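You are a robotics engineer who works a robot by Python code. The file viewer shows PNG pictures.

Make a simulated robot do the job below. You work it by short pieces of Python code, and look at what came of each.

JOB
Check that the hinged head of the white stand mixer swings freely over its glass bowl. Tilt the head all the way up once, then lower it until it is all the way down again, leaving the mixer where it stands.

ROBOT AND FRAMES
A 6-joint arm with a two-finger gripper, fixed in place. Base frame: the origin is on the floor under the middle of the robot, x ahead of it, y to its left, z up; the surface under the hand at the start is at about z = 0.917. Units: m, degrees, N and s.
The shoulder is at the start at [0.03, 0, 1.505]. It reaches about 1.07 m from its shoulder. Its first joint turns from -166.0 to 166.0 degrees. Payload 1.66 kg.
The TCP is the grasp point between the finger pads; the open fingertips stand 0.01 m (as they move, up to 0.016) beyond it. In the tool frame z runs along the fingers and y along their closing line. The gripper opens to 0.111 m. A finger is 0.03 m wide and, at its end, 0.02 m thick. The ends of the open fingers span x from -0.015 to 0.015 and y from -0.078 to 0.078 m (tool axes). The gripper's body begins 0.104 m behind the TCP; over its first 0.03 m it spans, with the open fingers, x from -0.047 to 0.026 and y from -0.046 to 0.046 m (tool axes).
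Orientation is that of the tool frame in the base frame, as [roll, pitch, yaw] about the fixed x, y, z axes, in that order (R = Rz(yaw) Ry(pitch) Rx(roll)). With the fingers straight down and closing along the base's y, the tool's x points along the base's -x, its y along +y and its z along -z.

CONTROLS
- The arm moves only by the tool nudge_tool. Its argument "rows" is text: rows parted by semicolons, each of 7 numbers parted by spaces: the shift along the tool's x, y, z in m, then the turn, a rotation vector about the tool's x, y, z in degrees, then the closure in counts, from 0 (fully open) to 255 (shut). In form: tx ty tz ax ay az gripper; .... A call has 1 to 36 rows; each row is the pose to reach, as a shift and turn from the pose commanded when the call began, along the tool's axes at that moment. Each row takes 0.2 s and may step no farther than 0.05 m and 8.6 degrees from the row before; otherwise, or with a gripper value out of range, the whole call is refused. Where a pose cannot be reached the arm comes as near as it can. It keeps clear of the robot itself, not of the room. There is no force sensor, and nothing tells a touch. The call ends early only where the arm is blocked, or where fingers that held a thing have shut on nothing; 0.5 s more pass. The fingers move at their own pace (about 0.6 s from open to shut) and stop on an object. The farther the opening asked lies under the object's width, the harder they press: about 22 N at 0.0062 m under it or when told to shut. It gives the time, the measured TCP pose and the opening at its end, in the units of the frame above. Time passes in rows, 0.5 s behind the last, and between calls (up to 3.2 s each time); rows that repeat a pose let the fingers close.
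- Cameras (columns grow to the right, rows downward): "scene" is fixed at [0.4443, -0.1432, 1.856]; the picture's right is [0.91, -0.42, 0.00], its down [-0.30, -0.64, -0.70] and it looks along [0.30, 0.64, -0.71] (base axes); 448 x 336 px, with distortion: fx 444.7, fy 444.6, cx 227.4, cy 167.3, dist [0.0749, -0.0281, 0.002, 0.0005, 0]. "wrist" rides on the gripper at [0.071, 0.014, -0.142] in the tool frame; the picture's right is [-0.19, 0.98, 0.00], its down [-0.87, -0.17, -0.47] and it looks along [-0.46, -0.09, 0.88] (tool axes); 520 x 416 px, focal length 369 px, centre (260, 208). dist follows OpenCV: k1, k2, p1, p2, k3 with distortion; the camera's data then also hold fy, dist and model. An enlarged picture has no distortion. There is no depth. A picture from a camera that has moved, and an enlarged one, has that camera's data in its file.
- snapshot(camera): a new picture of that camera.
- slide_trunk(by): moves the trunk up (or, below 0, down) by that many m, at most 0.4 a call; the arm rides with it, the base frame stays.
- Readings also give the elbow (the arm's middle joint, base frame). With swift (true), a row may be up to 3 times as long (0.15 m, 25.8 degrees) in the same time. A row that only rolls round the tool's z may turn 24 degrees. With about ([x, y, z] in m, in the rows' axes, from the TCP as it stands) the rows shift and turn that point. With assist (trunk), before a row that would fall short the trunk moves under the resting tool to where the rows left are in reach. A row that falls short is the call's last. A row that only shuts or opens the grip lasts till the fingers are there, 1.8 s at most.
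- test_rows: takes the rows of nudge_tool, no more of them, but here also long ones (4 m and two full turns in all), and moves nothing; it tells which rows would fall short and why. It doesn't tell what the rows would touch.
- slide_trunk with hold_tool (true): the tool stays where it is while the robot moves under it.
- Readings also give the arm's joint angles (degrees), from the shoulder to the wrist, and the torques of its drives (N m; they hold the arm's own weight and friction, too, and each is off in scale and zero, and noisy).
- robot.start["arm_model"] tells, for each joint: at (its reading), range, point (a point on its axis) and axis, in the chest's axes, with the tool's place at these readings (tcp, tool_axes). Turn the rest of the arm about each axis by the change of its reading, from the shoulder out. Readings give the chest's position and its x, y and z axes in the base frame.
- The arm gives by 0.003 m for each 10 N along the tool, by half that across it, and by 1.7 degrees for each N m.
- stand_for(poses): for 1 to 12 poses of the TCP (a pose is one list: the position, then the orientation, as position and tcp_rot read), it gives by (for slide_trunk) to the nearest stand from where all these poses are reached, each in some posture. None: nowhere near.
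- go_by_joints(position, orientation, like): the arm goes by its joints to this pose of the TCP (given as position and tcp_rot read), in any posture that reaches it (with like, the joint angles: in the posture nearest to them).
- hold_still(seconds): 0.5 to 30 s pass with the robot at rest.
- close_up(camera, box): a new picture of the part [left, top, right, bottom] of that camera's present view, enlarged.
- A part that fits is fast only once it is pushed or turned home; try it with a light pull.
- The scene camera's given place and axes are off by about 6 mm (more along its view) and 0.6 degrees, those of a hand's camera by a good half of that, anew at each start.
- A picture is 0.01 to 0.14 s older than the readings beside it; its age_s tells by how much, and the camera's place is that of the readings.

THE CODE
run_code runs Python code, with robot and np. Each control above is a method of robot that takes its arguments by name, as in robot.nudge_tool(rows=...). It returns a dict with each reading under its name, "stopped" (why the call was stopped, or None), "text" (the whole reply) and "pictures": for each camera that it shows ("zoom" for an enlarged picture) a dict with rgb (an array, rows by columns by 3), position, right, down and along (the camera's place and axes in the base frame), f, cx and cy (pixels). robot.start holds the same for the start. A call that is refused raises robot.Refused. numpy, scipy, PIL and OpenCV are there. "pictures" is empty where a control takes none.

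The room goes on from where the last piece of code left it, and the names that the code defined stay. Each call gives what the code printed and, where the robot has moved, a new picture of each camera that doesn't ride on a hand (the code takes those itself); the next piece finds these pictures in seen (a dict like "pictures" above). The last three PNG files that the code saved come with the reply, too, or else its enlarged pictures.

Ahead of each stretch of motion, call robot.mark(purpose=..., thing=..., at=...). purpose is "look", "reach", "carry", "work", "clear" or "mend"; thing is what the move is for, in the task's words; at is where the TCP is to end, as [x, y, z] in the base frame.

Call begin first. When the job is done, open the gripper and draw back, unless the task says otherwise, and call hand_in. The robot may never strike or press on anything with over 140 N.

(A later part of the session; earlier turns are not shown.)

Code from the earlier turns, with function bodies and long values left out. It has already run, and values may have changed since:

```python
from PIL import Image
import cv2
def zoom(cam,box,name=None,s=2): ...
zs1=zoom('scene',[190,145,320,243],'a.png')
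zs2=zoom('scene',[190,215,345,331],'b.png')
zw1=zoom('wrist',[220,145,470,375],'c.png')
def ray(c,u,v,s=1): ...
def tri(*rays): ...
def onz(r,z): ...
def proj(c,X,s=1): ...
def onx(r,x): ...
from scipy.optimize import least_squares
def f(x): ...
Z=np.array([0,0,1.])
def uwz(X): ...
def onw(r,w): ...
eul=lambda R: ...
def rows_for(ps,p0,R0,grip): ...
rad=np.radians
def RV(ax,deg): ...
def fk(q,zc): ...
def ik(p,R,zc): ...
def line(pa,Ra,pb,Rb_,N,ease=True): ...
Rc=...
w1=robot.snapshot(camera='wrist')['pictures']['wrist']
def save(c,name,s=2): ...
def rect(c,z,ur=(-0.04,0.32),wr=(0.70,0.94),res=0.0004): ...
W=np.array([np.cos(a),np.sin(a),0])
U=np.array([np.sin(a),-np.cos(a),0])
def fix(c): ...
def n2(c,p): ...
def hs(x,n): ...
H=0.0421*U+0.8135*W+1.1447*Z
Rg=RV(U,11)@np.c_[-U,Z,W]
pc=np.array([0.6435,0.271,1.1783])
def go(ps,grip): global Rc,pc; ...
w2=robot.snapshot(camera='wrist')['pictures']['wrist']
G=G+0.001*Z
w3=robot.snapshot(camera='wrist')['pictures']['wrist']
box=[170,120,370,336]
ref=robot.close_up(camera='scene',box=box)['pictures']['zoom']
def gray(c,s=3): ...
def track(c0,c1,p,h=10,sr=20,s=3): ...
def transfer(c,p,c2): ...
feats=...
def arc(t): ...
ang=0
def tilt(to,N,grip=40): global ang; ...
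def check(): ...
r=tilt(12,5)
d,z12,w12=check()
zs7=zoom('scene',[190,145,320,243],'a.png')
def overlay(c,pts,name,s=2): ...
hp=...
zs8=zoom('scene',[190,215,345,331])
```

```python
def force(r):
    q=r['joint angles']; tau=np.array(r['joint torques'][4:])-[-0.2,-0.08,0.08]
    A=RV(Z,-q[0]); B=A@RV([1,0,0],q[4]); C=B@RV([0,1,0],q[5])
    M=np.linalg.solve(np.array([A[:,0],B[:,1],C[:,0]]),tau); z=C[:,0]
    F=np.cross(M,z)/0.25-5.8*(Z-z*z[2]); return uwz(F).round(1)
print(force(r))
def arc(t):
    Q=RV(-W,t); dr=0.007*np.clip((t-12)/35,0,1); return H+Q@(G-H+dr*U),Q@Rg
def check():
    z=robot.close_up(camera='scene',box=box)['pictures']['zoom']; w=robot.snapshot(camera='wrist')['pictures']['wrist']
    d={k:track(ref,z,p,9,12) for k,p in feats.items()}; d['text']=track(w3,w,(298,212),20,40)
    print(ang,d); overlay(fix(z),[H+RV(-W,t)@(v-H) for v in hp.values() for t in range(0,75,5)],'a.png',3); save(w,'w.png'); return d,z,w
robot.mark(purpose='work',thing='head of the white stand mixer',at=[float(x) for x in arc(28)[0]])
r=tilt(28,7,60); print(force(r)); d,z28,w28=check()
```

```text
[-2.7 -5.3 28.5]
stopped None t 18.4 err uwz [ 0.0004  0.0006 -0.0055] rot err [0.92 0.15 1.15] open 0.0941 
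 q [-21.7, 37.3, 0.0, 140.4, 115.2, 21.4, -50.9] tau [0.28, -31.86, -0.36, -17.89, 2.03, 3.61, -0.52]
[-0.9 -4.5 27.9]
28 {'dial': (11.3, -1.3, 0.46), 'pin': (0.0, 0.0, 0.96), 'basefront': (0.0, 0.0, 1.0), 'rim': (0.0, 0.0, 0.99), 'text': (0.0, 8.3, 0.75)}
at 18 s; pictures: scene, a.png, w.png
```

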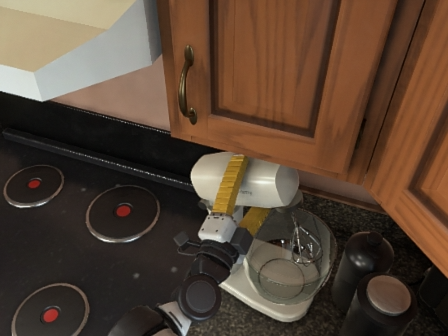

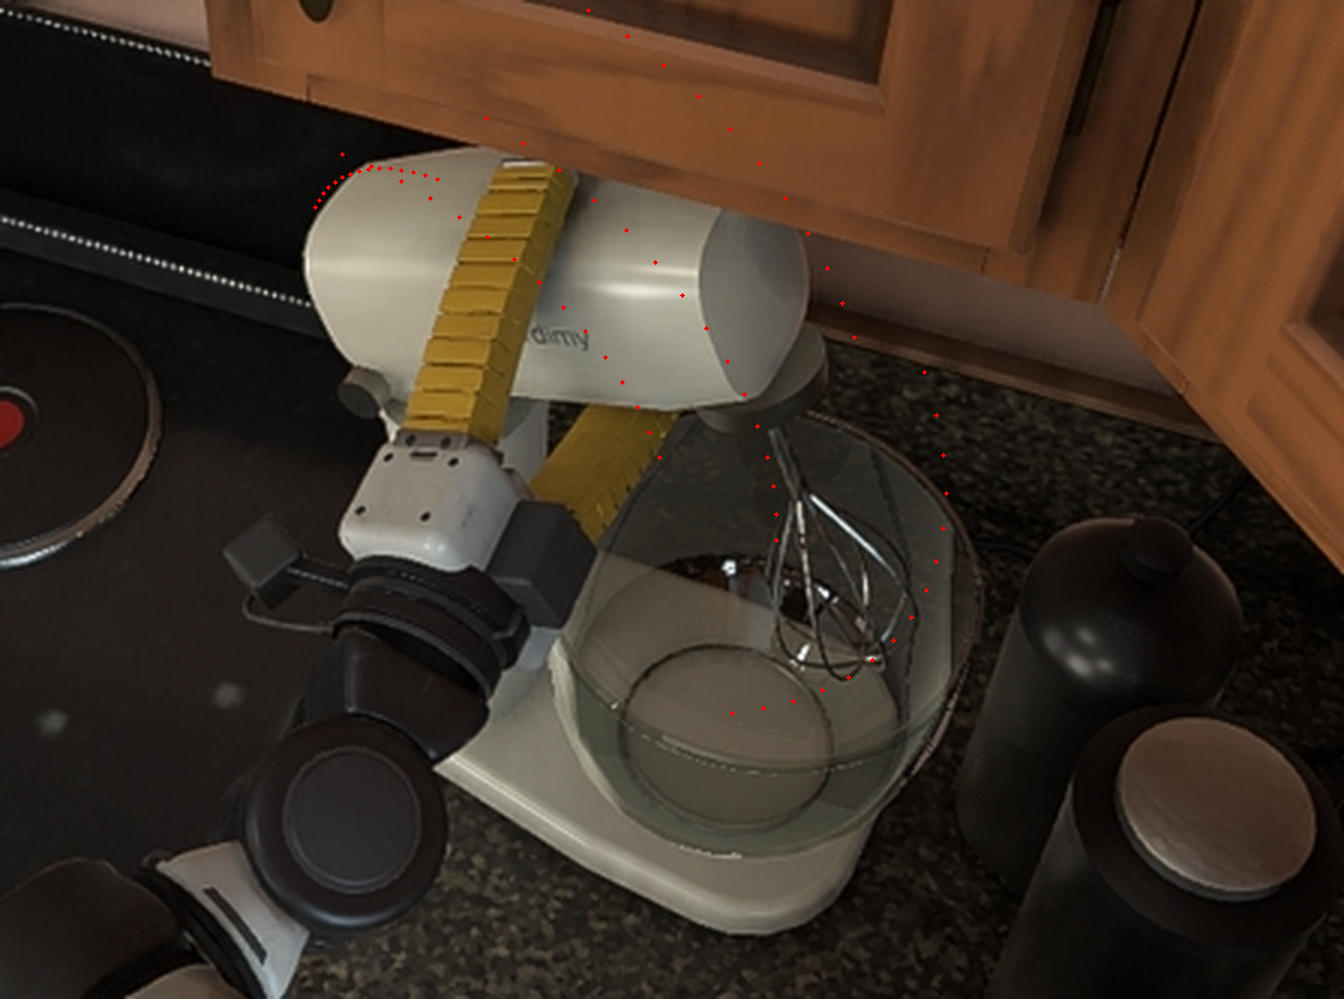

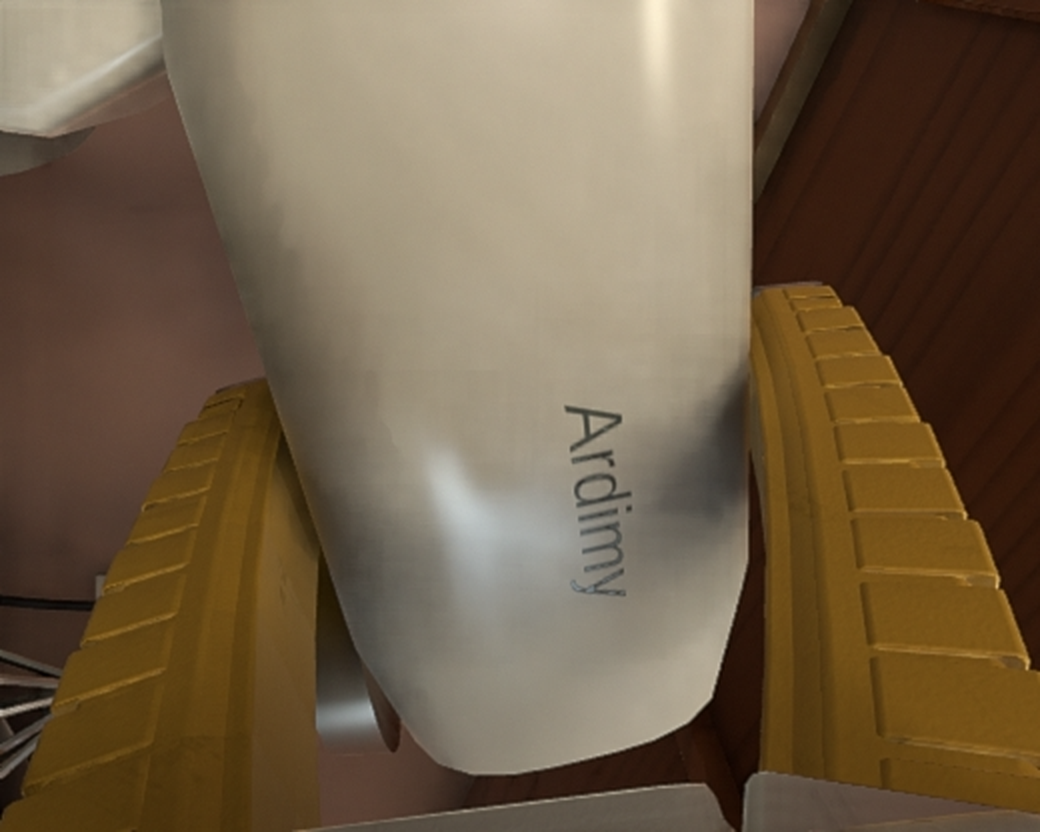

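```python
def handang(r):
    v=np.array(r['position'])-H; dr=0.007*np.clip((ang-12)/35,0,1); v0=G-H+dr*U
    return np.degrees(np.arctan2(v[2],v@U)-np.arctan2(v0[2],v0@U))
def ftan(r):
    F=force(r); t=rad(ang-3); return -F[0]*np.sin(t)+F[2]*np.cos(t)
lag0=ang-handang(r); f0=ftan(r); print(lag0,f0)
for to in range(32,62,4):
    robot.mark(purpose='work',thing='head of the white stand mixer',at=[float(x) for x in arc(to)[0]])
    r=tilt(to,2,60)
    if r is None: break
    z=robot.close_up(camera='scene',box=box)['pictures']['zoom']
    b=track(ref,z,feats['basefront'],9,12); lag=ang-handang(r); f=ftan(r)
    print('==',to,'lag %.2f ft %.1f'%(lag,f),force(r),b)
    if r['stopped'] or np.hypot(*b[:2])>0.6 or lag>lag0+0.6 or f>f0+5: break
    lag0=min(lag0,lag+0.2); f0=min(f0,f)
d,zU,wU=check()
```

```text
1.8088534664893743 25.66634369388916
stopped None t 19.3 err uwz [ 0.001   0.0016 -0.0011] rot err [0.84 0.03 1.23] open 0.0931 
 q [-22.3, 35.8, 0.0, 138.7, 114.7, 21.3, -54.3] tau [-0.73, -30.15, -0.31, -18.39, 2.1, 4.06, -0.42]
== 32 lag 0.63 ft 26.3 [-2.8 -4.7 28.5] (0.0, 0.0, 1.0)
stopped None t 20.1 err uwz [ 0.0034  0.0016 -0.002 ] rot err [0.77 0.05 1.53] open 0.0937 
 q [-22.5, 34.8, 0.0, 137.7, 113.2, 21.5, -56.8] tau [-3.11, -30.48, -0.29, -18.34, 2.09, 4.1, -0.57]
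== 36 lag 1.67 ft 26.5 [-3.3 -4.7 29.5] (0.0, 0.0, 1.0)
36 {'dial': (-8.0, 10.0, 0.32), 'pin': (-8.0, -11.3, 0.75), 'basefront': (0.0, 0.0, 1.0), 'rim': (0.0, 0.0, 0.97), 'text': (-2.7, -6.3, 0.7)}
at 20 s; pictures: scene, a.png, w.png
```

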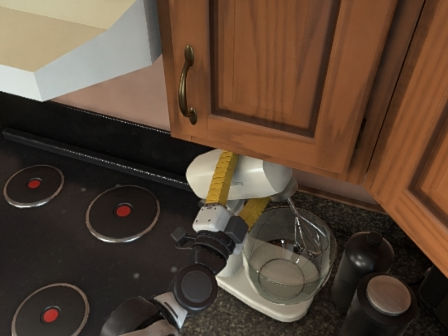

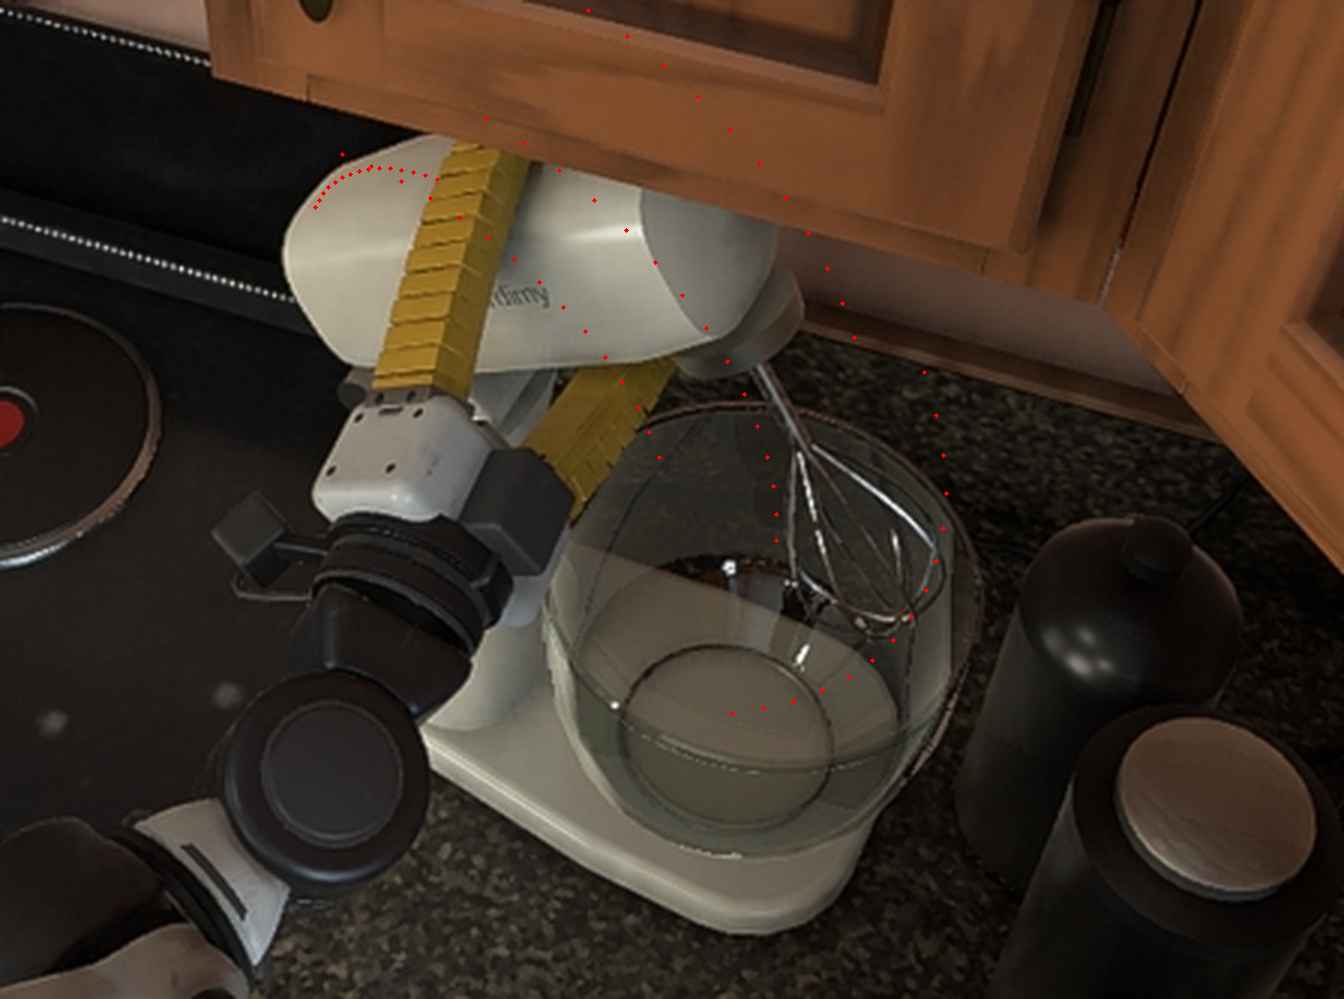

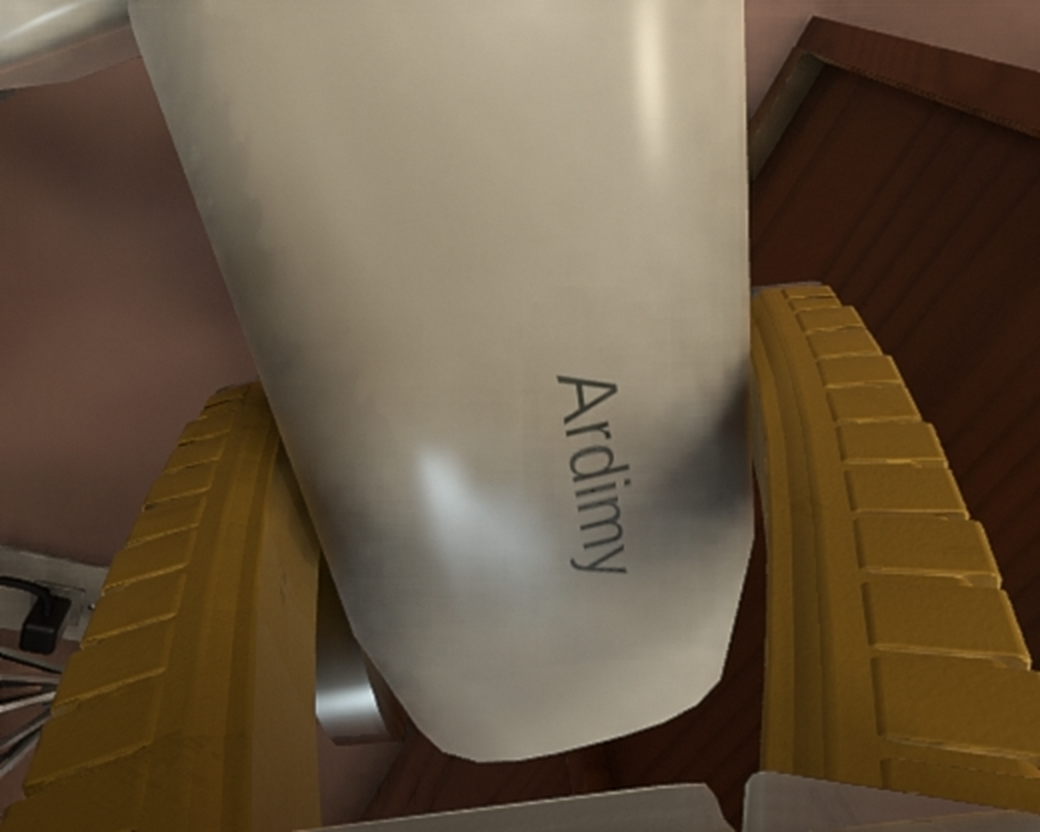

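```python
print(r['text'])
f0=ftan(r)
for to in range(40,62,4):
    robot.mark(purpose='work',thing='head of the white stand mixer',at=[float(x) for x in arc(to)[0]])
    r=tilt(to,2,60)
    if r is None: break
    z=robot.close_up(camera='scene',box=box)['pictures']['zoom']
    b=track(ref,z,feats['basefront'],9,12); lag=ang-handang(r); f=ftan(r)
    print('==',to,'lag %.2f ft %.1f'%(lag,f),force(r),b)
    if r['stopped'] or np.hypot(*b[:2])>0.6 or lag>3 or f>f0+4: break
    f0=min(f0,f)
d,zU,wU=check()
```

```text
t: 20.1
position: [0.7206, 0.3752, 1.2518]
tcp_rot: [80.0, 34.5, 126.6]
opening: 0.0937
joint angles: [-22.5, 34.8, 0.0, 137.7, 113.2, 21.5, -56.8]
joint torques: [-3.11, -30.48, -0.29, -18.34, 2.09, 4.1, -0.57]
elbow: [0.2282, 0.0833, 1.474]
joints allow a turn about the tool's z of: [230.0, -110.0]
trunk travel left (down, up): [-0.163, 0.427]
chest position: [0.0022, 0.0013, 1.1642]
chest axes: [[1.0, 0.0, -0.002], [0.0, 1.0, -0.0004], [0.002, 0.0004, 1.0]]
stopped None t 20.9 err uwz [ 0.0046  0.0015 -0.0006] rot err [ 0.77 -0.1   1.4 ] open 0.0941 
 q [-22.9, 33.9, 0.0, 136.8, 112.5, 21.4, -60.2] tau [-3.06, -30.75, -0.16, -17.44, 1.57, 4.3, -0.5]
== 40 lag 1.78 ft 23.3 [-6.8 -4.2 24. ] (0.0, 0.0, 1.0)
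stopped None t 21.8 err uwz [ 0.0042  0.0025 -0.003 ] rot err [ 0.89 -0.09  1.71] open 0.0944 
 q [-23.5, 33.0, 0.0, 135.9, 111.0, 21.1, -62.7] tau [-4.88, -29.8, 0.05, -18.35, 1.58, 4.59, -0.67]
== 44 lag 2.18 ft 25.0 [-7.8 -4.4 26.3] (0.3, -1.7, 0.99)
44 {'dial': (-12.0, 1.0, 0.31), 'pin': (-12.0, -12.0, 0.52), 'basefront': (0.3, -1.7, 0.99), 'rim': (-2.0, -4.7, 0.85), 'text': (-1.0, -13.0, 0.62)}
at 22 s; pictures: scene, a.png, w.png
```

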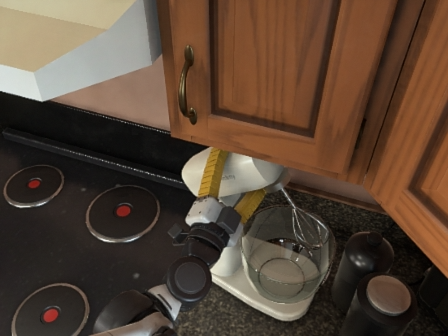

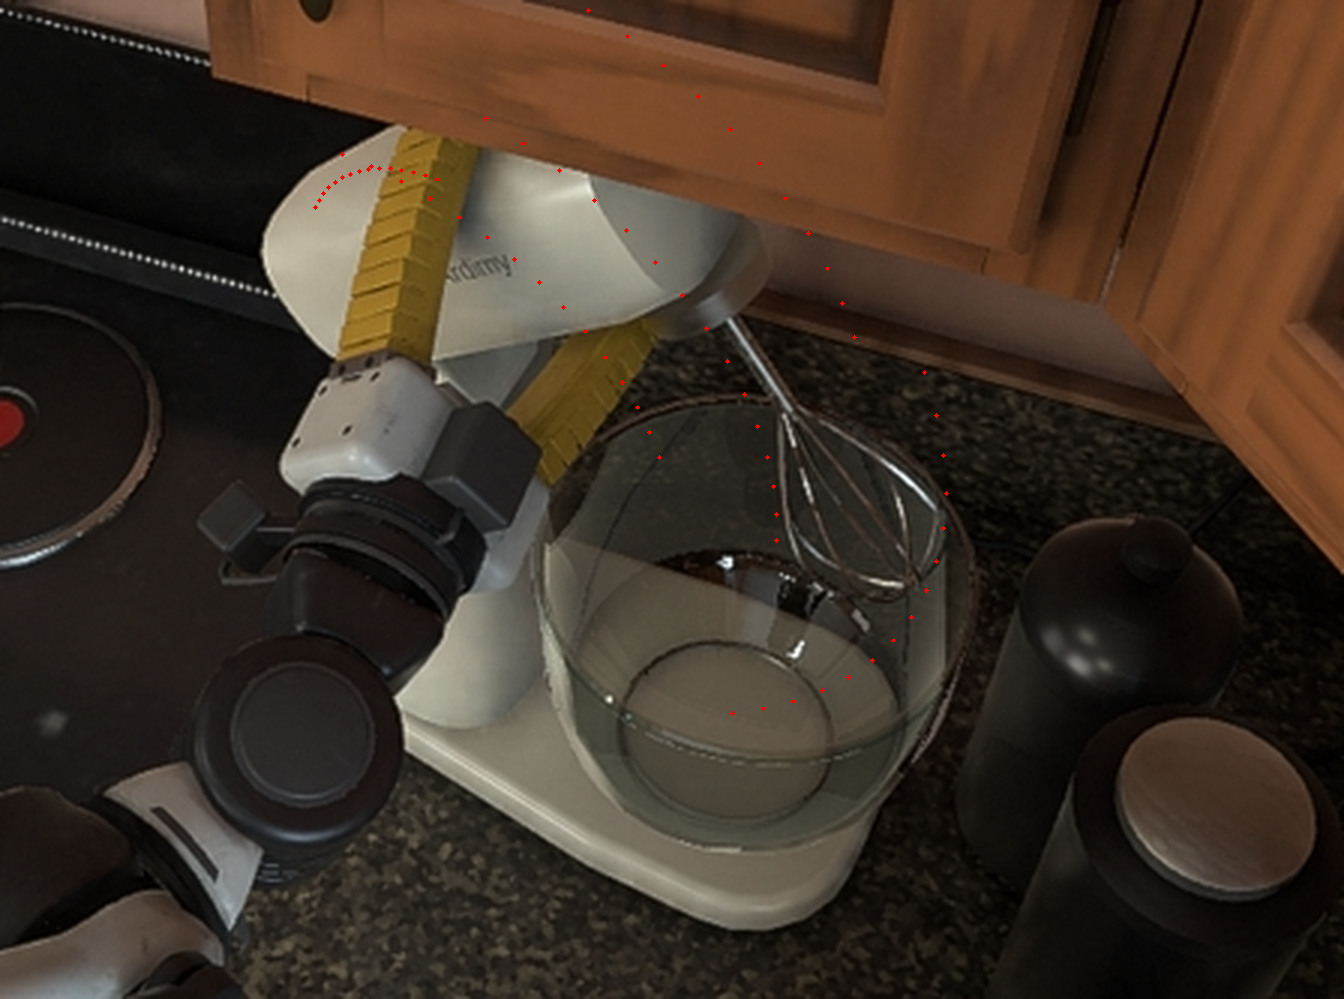

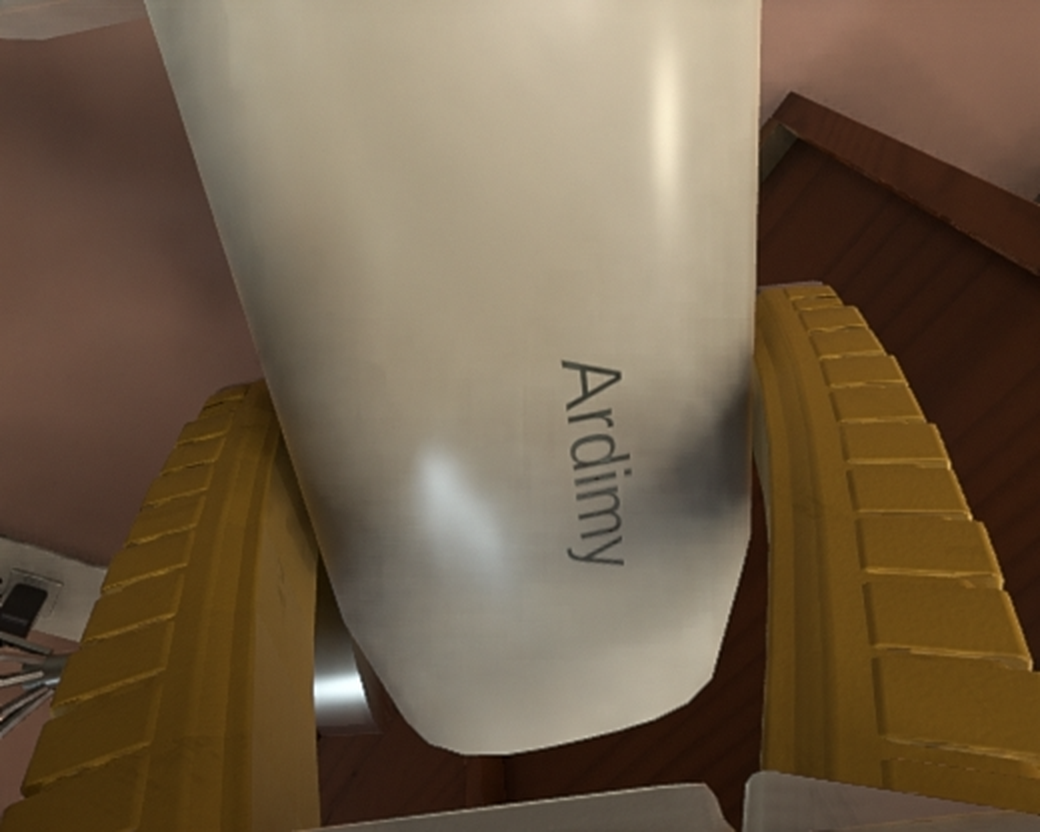

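```python
def edge_line(c,pa,pb,n=25,sr=14):
    g=cv2.GaussianBlur(c['rgb'].astype(np.float32),(0,0),0.8); pts=[]
    for s in np.linspace(0,1,n):
        x,y=np.array(pa)*(1-s)+np.array(pb)*s; x=int(x);y=int(y)
        row=g[y,x-sr:x+sr+1]; ch=(row[:,0]-row[:,1])/(row.sum(1)+1); d=np.abs(np.diff(ch)); i=int(np.clip(np.argmax(d),2,len(d)-3)); ww=d[i-2:i+3]
        pts.append((x-sr+0.5+(ww*np.arange(i-2,i+3)).sum()/ww.sum(),y))
    pts=np.array(pts); s=least_squares(lambda k:k[0]*pts[:,1]+k[1]-pts[:,0],[0.3,60],loss='cauchy'); k=s.x
    return [(k[0]*y+k[1],y) for y in (pa[1],pb[1])],np.median(abs(s.fun))
def headang(c):
    (p1,p2),e=edge_line(c,(100,105),(128,180)); n=np.cross(ray(c,*p1)[1],ray(c,*p2)[1]); d=np.cross(n,W); d*=np.sign(d@U)
    return round(np.degrees(np.arctan2(d[2],d@U)),2),round(e,2)
for c in (w2,w3,w12,w28,wU): print(headang(c))
# base tilt from tracked points
bp=[((580,600),0.925),((400,535),0.927),((670,555),0.925),((835,160),1.083),((398,335),1.083),((660,400),1.083),((530,475),0.94),((740,15),1.083)]
def basepose(z):
    X=[];obs=[]
    for p,h in bp:
        q=transfer(zs2,p,ref); t=track(ref,z,q,12,12)
        if t[2]>0.75: X.append(onz(ray(fix(zs2),*p,2),h)); obs.append(t[:2])
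    X=np.array(X);obs=np.array(obs); E=0.03*U+0.8135*W+0.917*Z
    def f(x):
        Y=E+(X-E)@(RV(Z,x[1])@RV(-W,x[0])).T+0.001*(x[2]*U+x[3]*W)
        return (proj(fix(ref),Y)-proj(fix(ref),X)-obs).ravel()
    s=least_squares(f,np.zeros(4),loss='soft_l1',f_scale=0.4); print('tilt,yaw,du,dw',s.x.round(2),'n',len(X),'rms',s.fun.std().round(2)); return s.x
basepose(zU)
z44,w44=zU,wU
_=zoom('scene',[200,150,310,232],'a.png'); _=zoom('wrist',[90,230,260,400],'b.png')
```

```text
(np.float64(0.17), np.float64(0.1))
(np.float64(0.2), np.float64(0.13))
(np.float64(6.63), np.float64(0.1))
(np.float64(23.81), np.float64(0.11))
(np.float64(39.39), np.float64(0.16))
tilt,yaw,du,dw [-0.19  1.08 -2.4  -1.73] n 6 rms 4.06
{'f': 1808.8, 'cx': 112.1, 'cy': 70.4} (333, 448, 3)
{'f': 903.8, 'cx': 468.0, 'cy': -53.8} (416, 520, 3)
at 22 s; pictures: a.png, b.png
```

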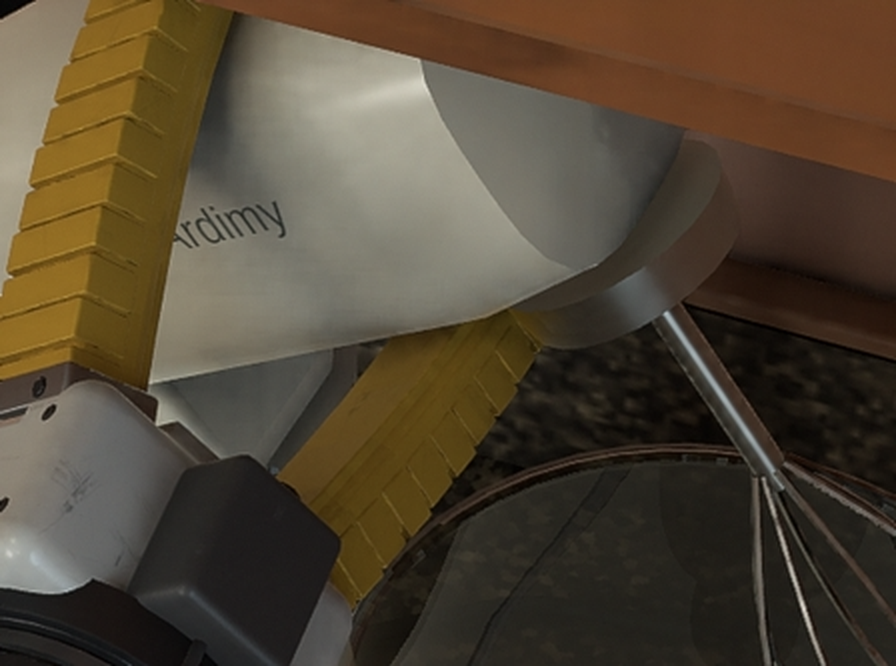

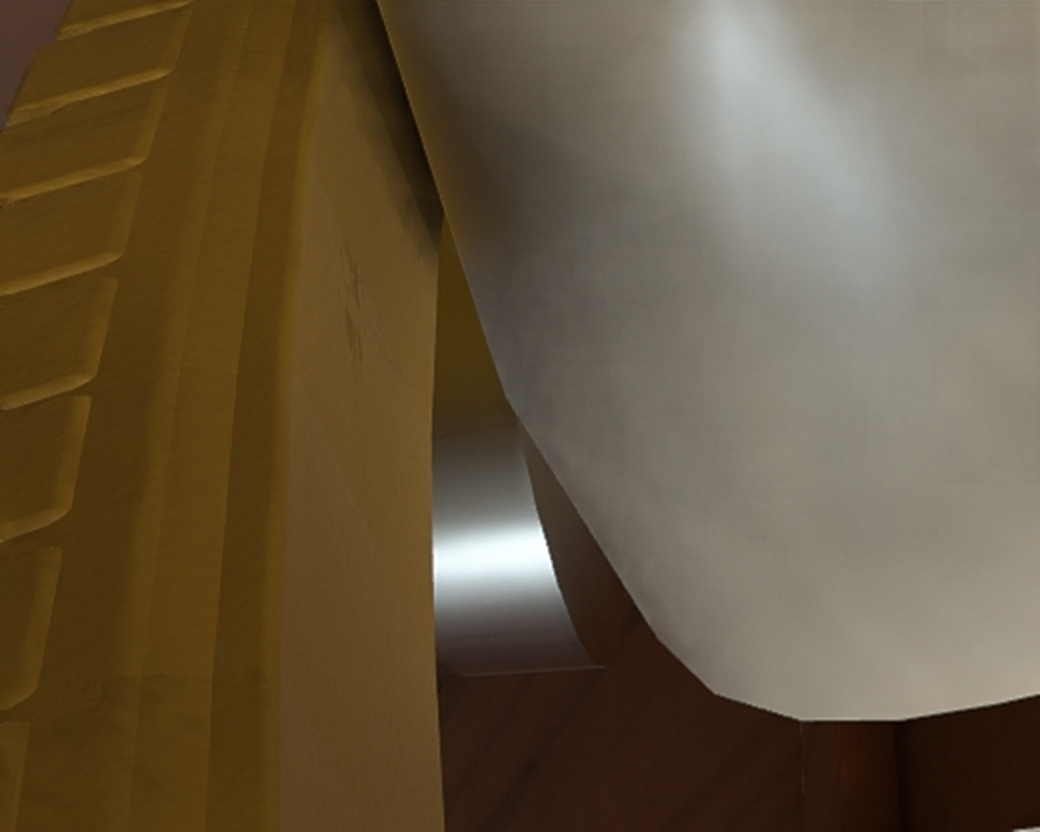

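```python
def arc2(t,dr):
    Q=RV(-W,t); return H+Q@(G-H+dr*U),Q@Rg
dr=0.007*32/35
def look():
    z=robot.close_up(camera='scene',box=box)['pictures']['zoom']; w=robot.snapshot(camera='wrist')['pictures']['wrist']
    b=track(ref,z,feats['basefront'],9,12); m=track(ref,z,transfer(zs2,(398,335),ref),7,12)
    F=force(r); p=uwz(np.array(r['position'])); Mw=-(r['joint torques'][6]-0.08)
    th=F[2]*(p[0]-0.0421)-F[0]*(p[2]-1.1447)+Mw; tip=F[2]*(p[0]-0.03)-F[0]*(p[2]-0.917)+Mw
    print('== cmd',ang,'dr %.4f'%dr,'head',[float(x) for x in headang(w)],'base',b,m,'F',F,'hinge %.2f tip %.2f'%(th,tip),'text',track(w28,w,(298,220),20,40))
    return z,w,b,th
def show(z,w):
    overlay(fix(z),[H+RV(-W,t)@(v-H) for v in hp.values() for t in range(0,75,5)],'a.png',3); save(w,'w.png')
robot.mark(purpose='work',thing='head of the white stand mixer',at=[float(x) for x in arc2(44,0.012)[0]])
r=go([arc2(44,0.009),arc2(44,0.012)],90); dr=0.012
z,w,b,th=look(); show(z,w)
```

```text
stopped None t 22.6 err uwz [ 0.0012  0.0044 -0.0059] rot err [ 0.69 -0.02  2.54] open 0.0944 
 q [-23.2, 33.0, 0.0, 135.6, 111.0, 21.5, -61.7] tau [-2.15, -31.67, -0.13, -21.0, 2.34, 4.64, -1.25]
== cmd 44 dr 0.0120 head [39.55, 0.08] base (3.0, -4.0, 0.99) (10.0, -5.3, 0.6) F [-3.2 -5.6 39.1] hinge 4.36 tip 5.56 text (-5.0, -21.0, 0.82)
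at 23 s; pictures: scene, a.png, w.png
```

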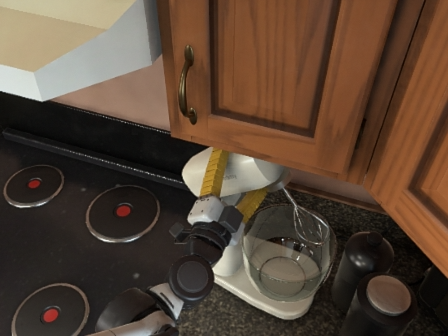

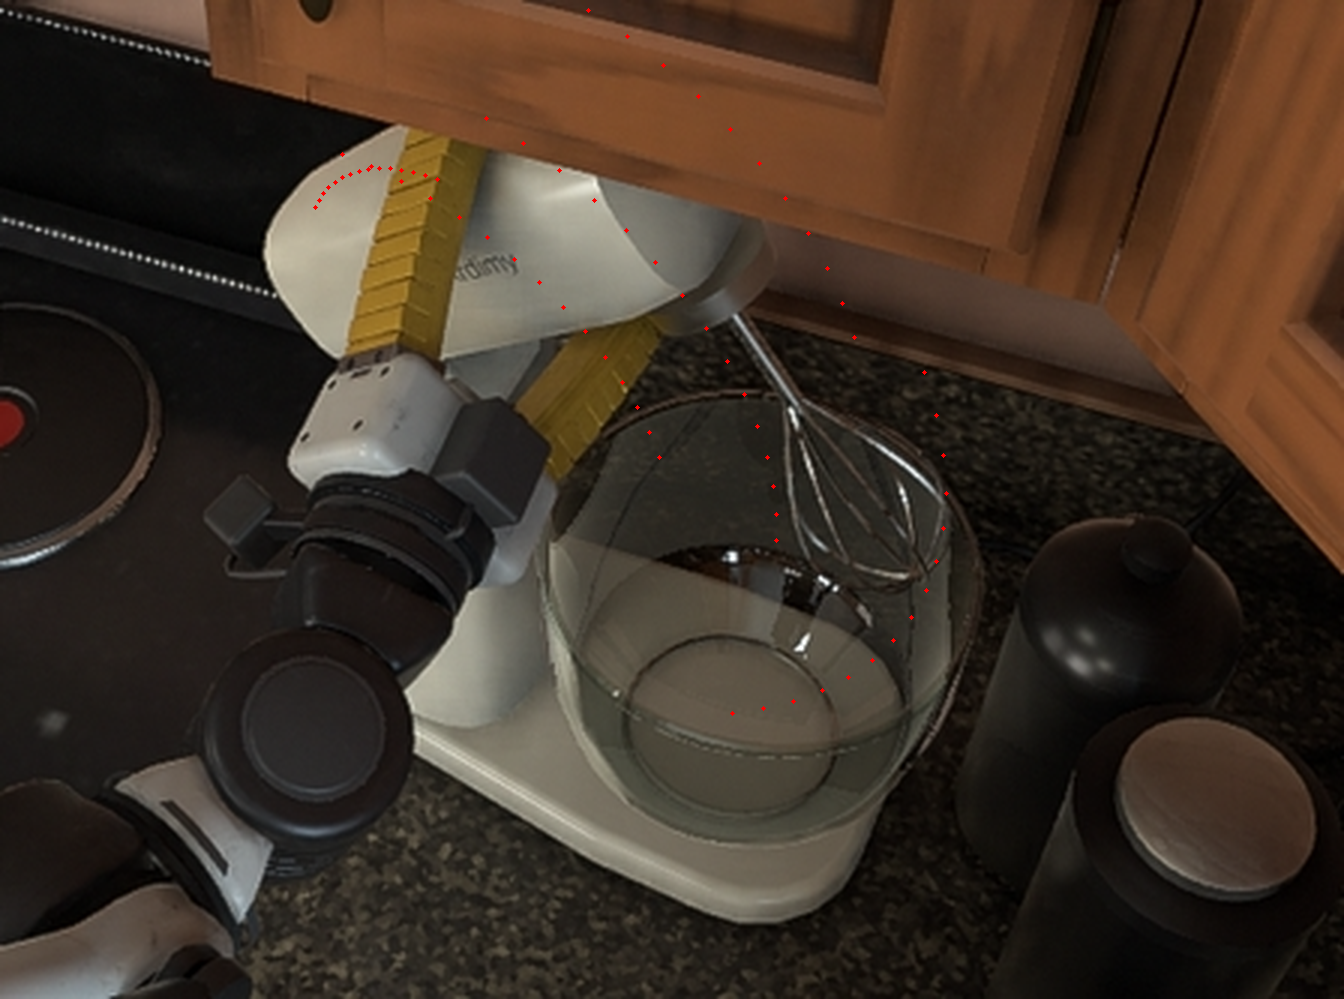

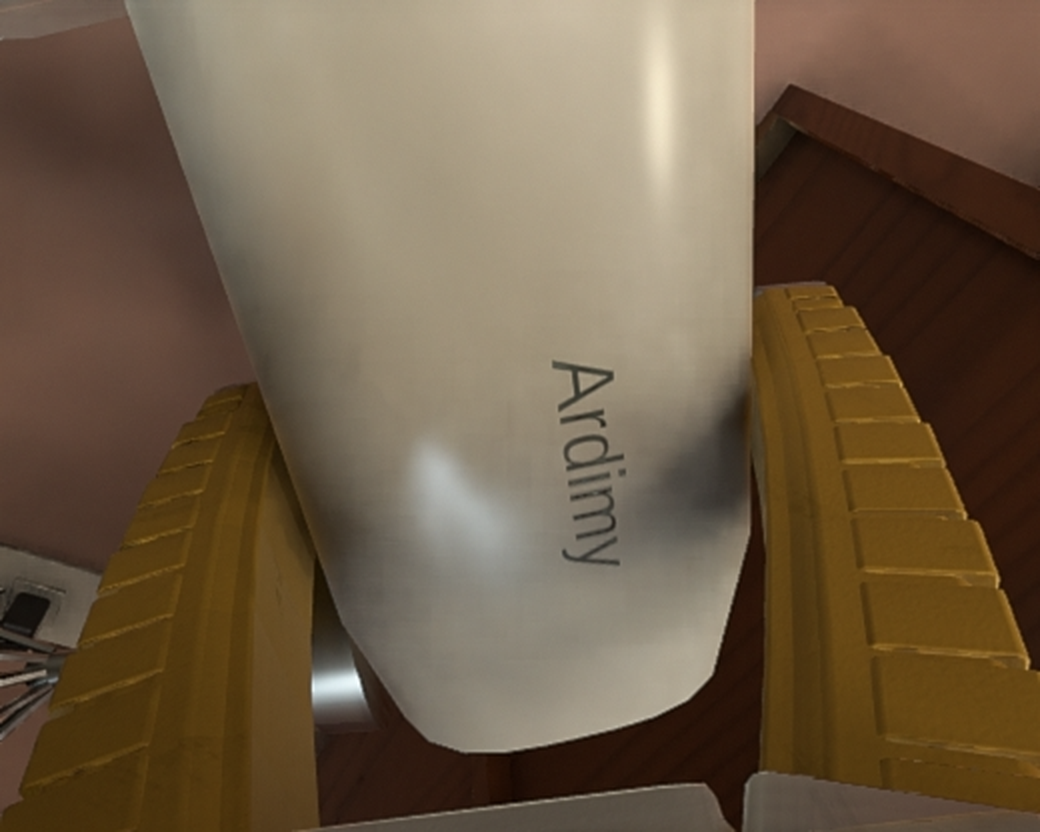

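```python
zTop,wTop=z,w
N=18; ss=np.arange(1,N+1)/N; ss=0.3*ss+0.7*ss*ss*(3-2*ss)
ps=[arc2(44-45.5*s,np.interp(44-45.5*s,[0,30,40,44],[0.0045,0.005,0.006,0.012])) for s in ss]
robot.mark(purpose='work',thing='head of the white stand mixer',at=[float(x) for x in ps[-1][0]])
r=go(ps,[90]*3+[60]*(N-3)); ang=-1.5; dr=0.0045
z,w,b,th=look(); show(z,w)
print({k:track(ref,z,p,9,12) for k,p in feats.items()})
for k in ('nb','ft','whisk','rear'): print(k,track(ref,z,proj(fix(ref),hp[k])[0],10,14))
```

```text
stopped None t 26.8 err uwz [0.0004 0.0022 0.0055] rot err [ 0.41  0.33 -0.14] open 0.093 
 q [-20.3, 44.7, 0.0, 146.3, 124.2, 19.1, -31.4] tau [-0.75, -25.6, -0.21, -8.02, 0.06, 0.87, 0.14]
== cmd -1.5 dr 0.0045 head [2.23, 0.08] base (1.7, -2.3, 0.99) (2.0, 1.0, 0.87) F [-1.9  0.3 -1.5] hinge -0.17 tip 0.25 text (-4.3, -24.0, 0.67)
{'dial': (1.3, 0.0, 0.97), 'pin': (1.3, 0.3, 0.98), 'basefront': (1.7, -2.3, 0.99), 'rim': (1.3, -2.7, 0.92)}
nb (2.7, -5.0, 0.98)
ft (0.7, -5.3, 0.83)
whisk (4.7, -2.7, 0.5)
rear (-1.0, -0.7, 0.99)
at 27 s; pictures: scene, a.png, w.png
```

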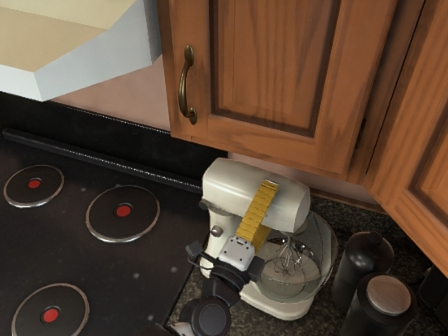

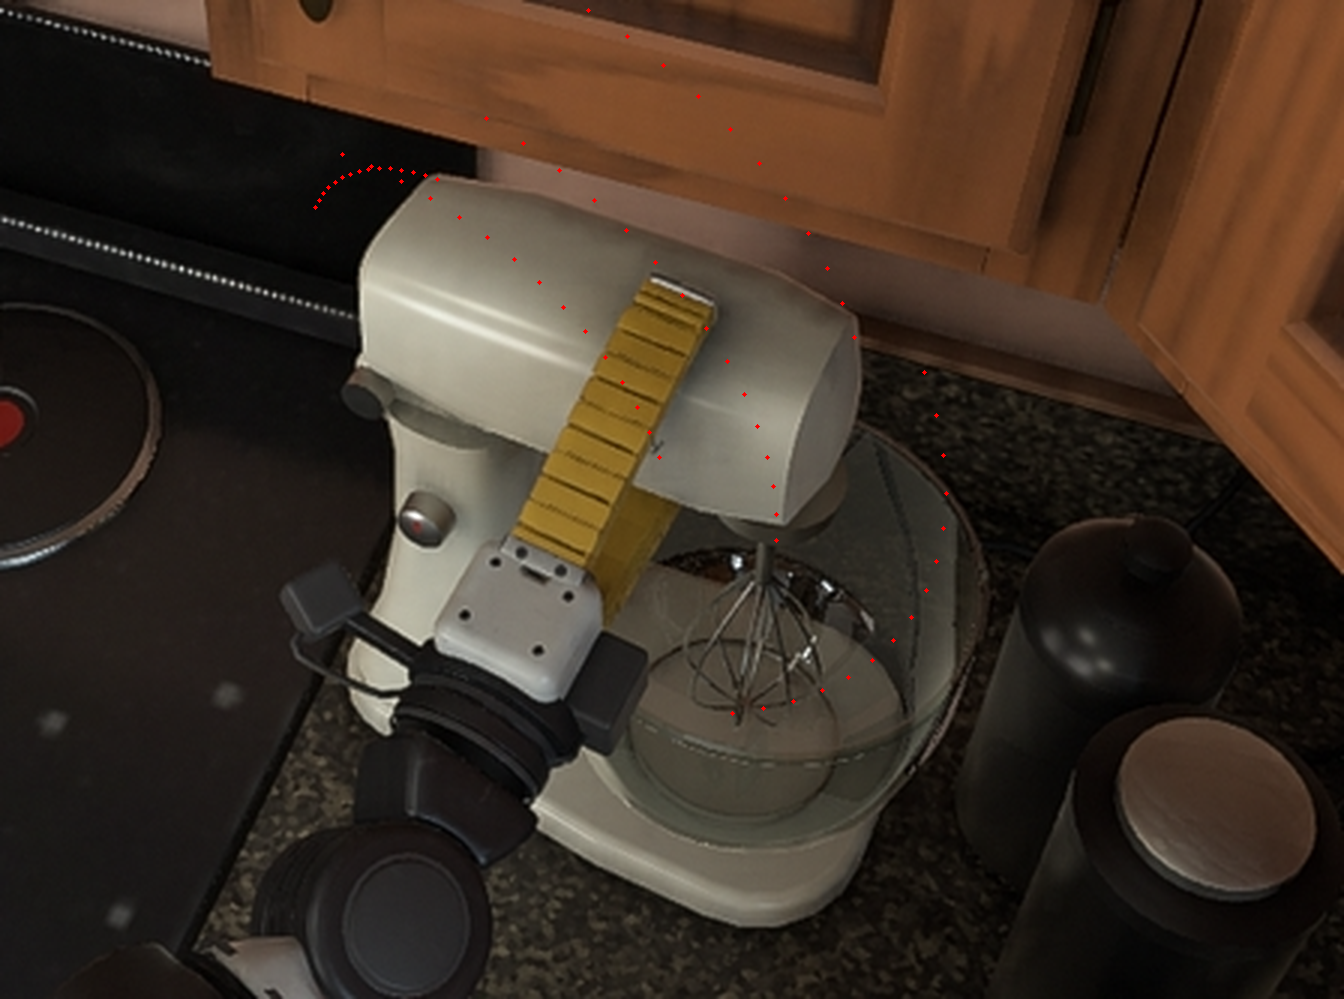

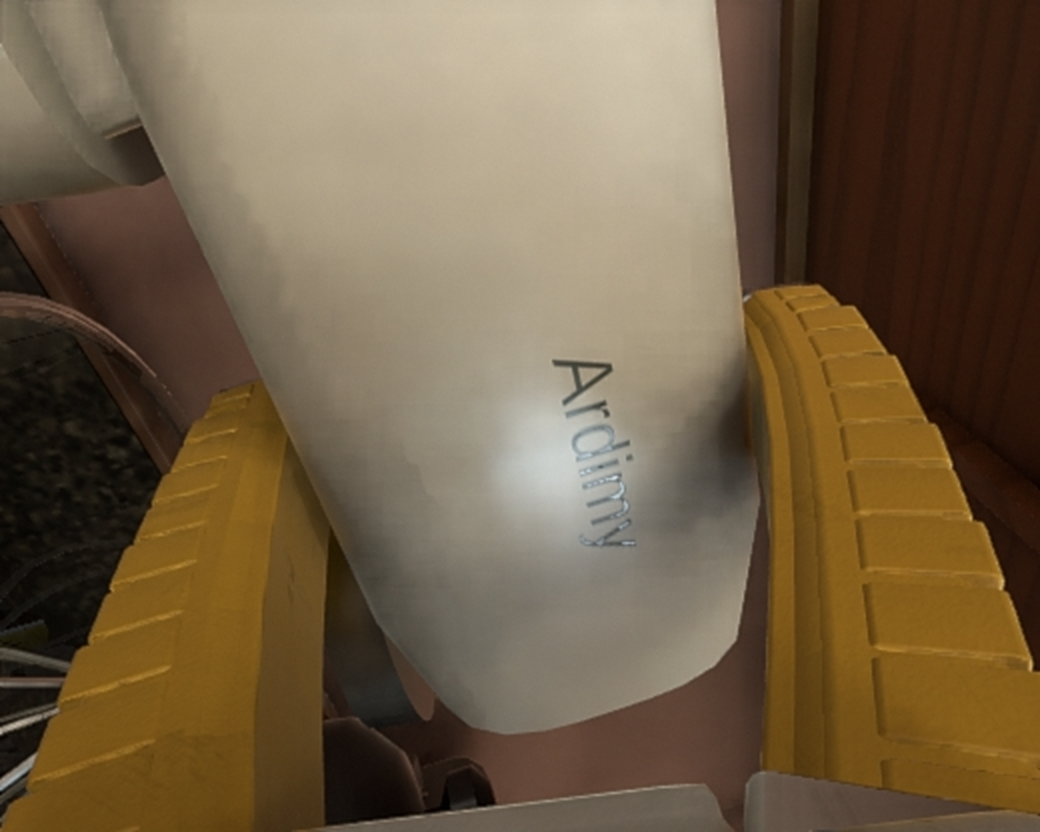

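```python
pe=pc-0.007*Z
robot.mark(purpose='work',thing='head of the white stand mixer',at=[float(x) for x in pe+0.006*Z])
r=go(line(pc,Rc,pe,arc2(-0.5,0)[1],2),60)
z,w,b,th=look(); show(z,w)
print({k:track(ref,z,p,9,12) for k,p in feats.items()})
for k in ('nb','ft','whisk','rear'): print(k,track(ref,z,proj(fix(ref),hp[k])[0],10,14))
print(uwz(np.array(r['position'])))
```

```text
stopped None t 27.6 err uwz [0.0001 0.002  0.0094] rot err [0.2  0.34 0.37] open 0.092 
 q [-20.2, 45.5, 0.0, 146.9, 124.0, 19.3, -31.5] tau [-3.42, -22.84, -0.26, -5.45, -0.87, 0.06, -0.4]
== cmd -1.5 dr 0.0045 head [0.6, 0.1] base (1.7, -2.3, 0.99) (6.0, 0.0, 0.87) F [-1.9  1.4 -7.5] hinge -0.40 tip -0.06 text (-1.3, -22.0, 0.74)
{'dial': (1.3, 0.0, 0.97), 'pin': (1.3, 0.3, 0.97), 'basefront': (1.7, -2.3, 0.99), 'rim': (1.3, -2.7, 0.92)}
nb (2.3, -2.3, 0.98)
ft (1.7, -2.0, 0.92)
whisk (2.0, -2.0, 0.46)
rear (0.7, -0.3, 1.0)
[0.1697 0.8035 1.1866]
at 28 s; pictures: scene, a.png, w.png
```

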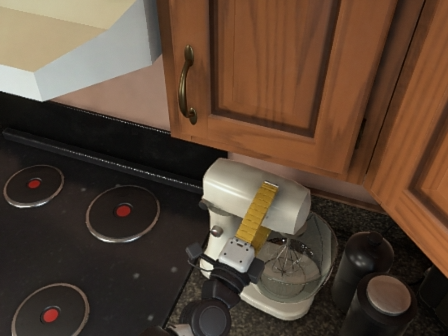

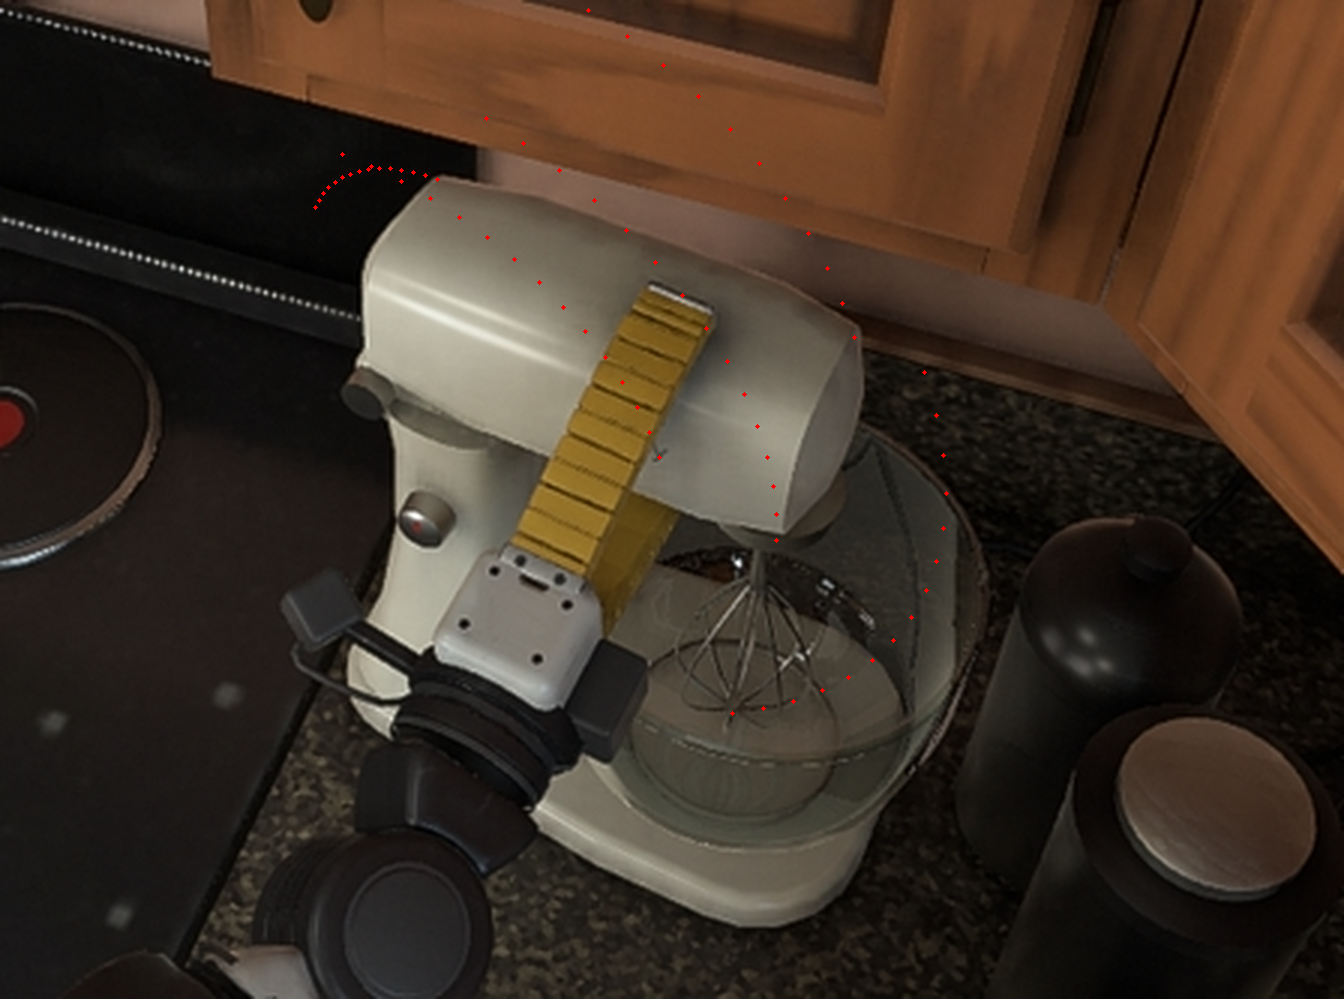

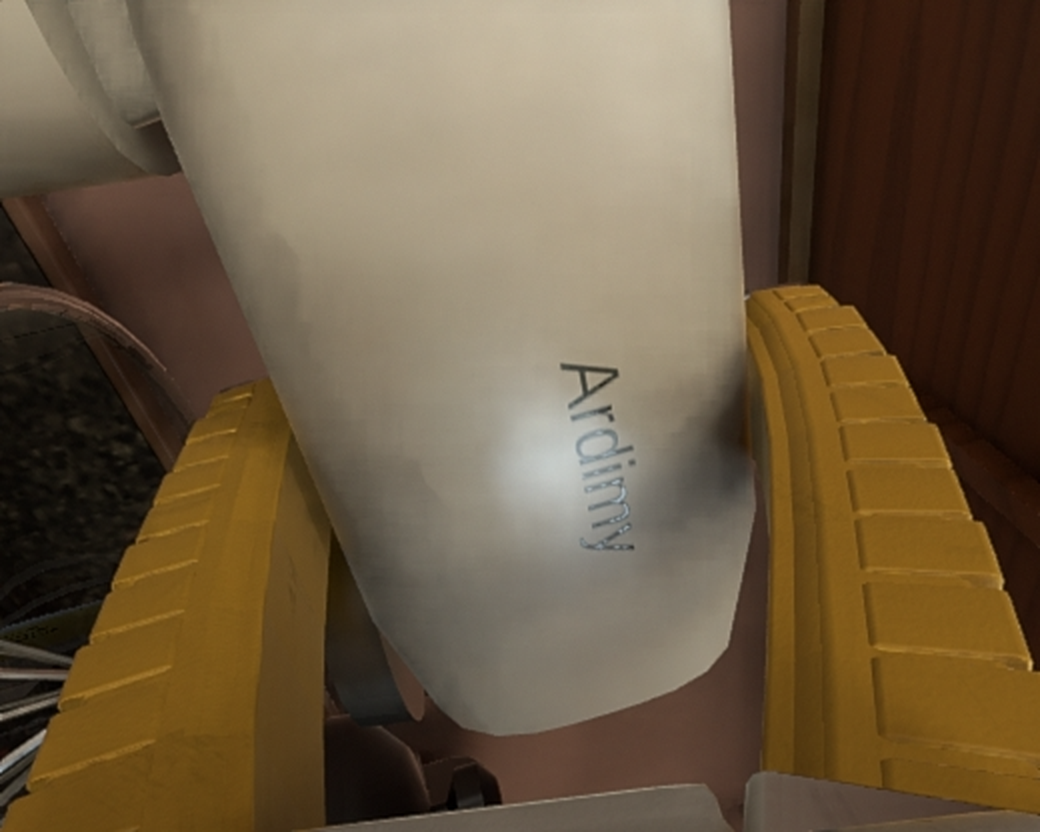

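```python
p1=pc+0.004*Z; p2=p1-0.18*W
robot.mark(purpose='clear',thing='head of the white stand mixer',at=[float(x) for x in p2])
ps=[(pc+0.001*Z,Rc),(pc+0.003*Z,Rc),(p1,Rc)]+line(p1,Rc,p2,Rc,8)
r=go(ps,0)
z=robot.close_up(camera='scene',box=box)['pictures']['zoom']; w=robot.snapshot(camera='wrist')['pictures']['wrist']
print({k:track(ref,z,p,9,12) for k,p in feats.items()})
for k in ('nb','ft','rear'): print(k,track(ref,z,proj(fix(ref),hp[k])[0],10,14))
save(z,'a.png'); save(w,'w.png'); _=zoom('scene',[190,145,320,243],'b.png')
```

```text
would fall short: row 11 (row 11: joint 3 at its end (1 is at the shoulder); short by 0.014 m and 0.0 degrees; the last pose is in reach with the trunk moved by -0.05 m; with assist the robot looks for a place from which the rows are in reach)
{'dial': (1.3, 0.0, 0.97), 'pin': (1.3, 0.3, 0.97), 'basefront': (1.7, -2.3, 0.99), 'rim': (1.3, -2.7, 0.92)}
nb (2.3, -2.3, 0.99)
ft (1.7, -2.0, 0.92)
rear (0.7, -0.3, 1.0)
{'f': 1513.8, 'cx': 130.5, 'cy': 75.9} (333, 448, 3)
at 28 s; pictures: scene, a.png, w.png, b.png
```

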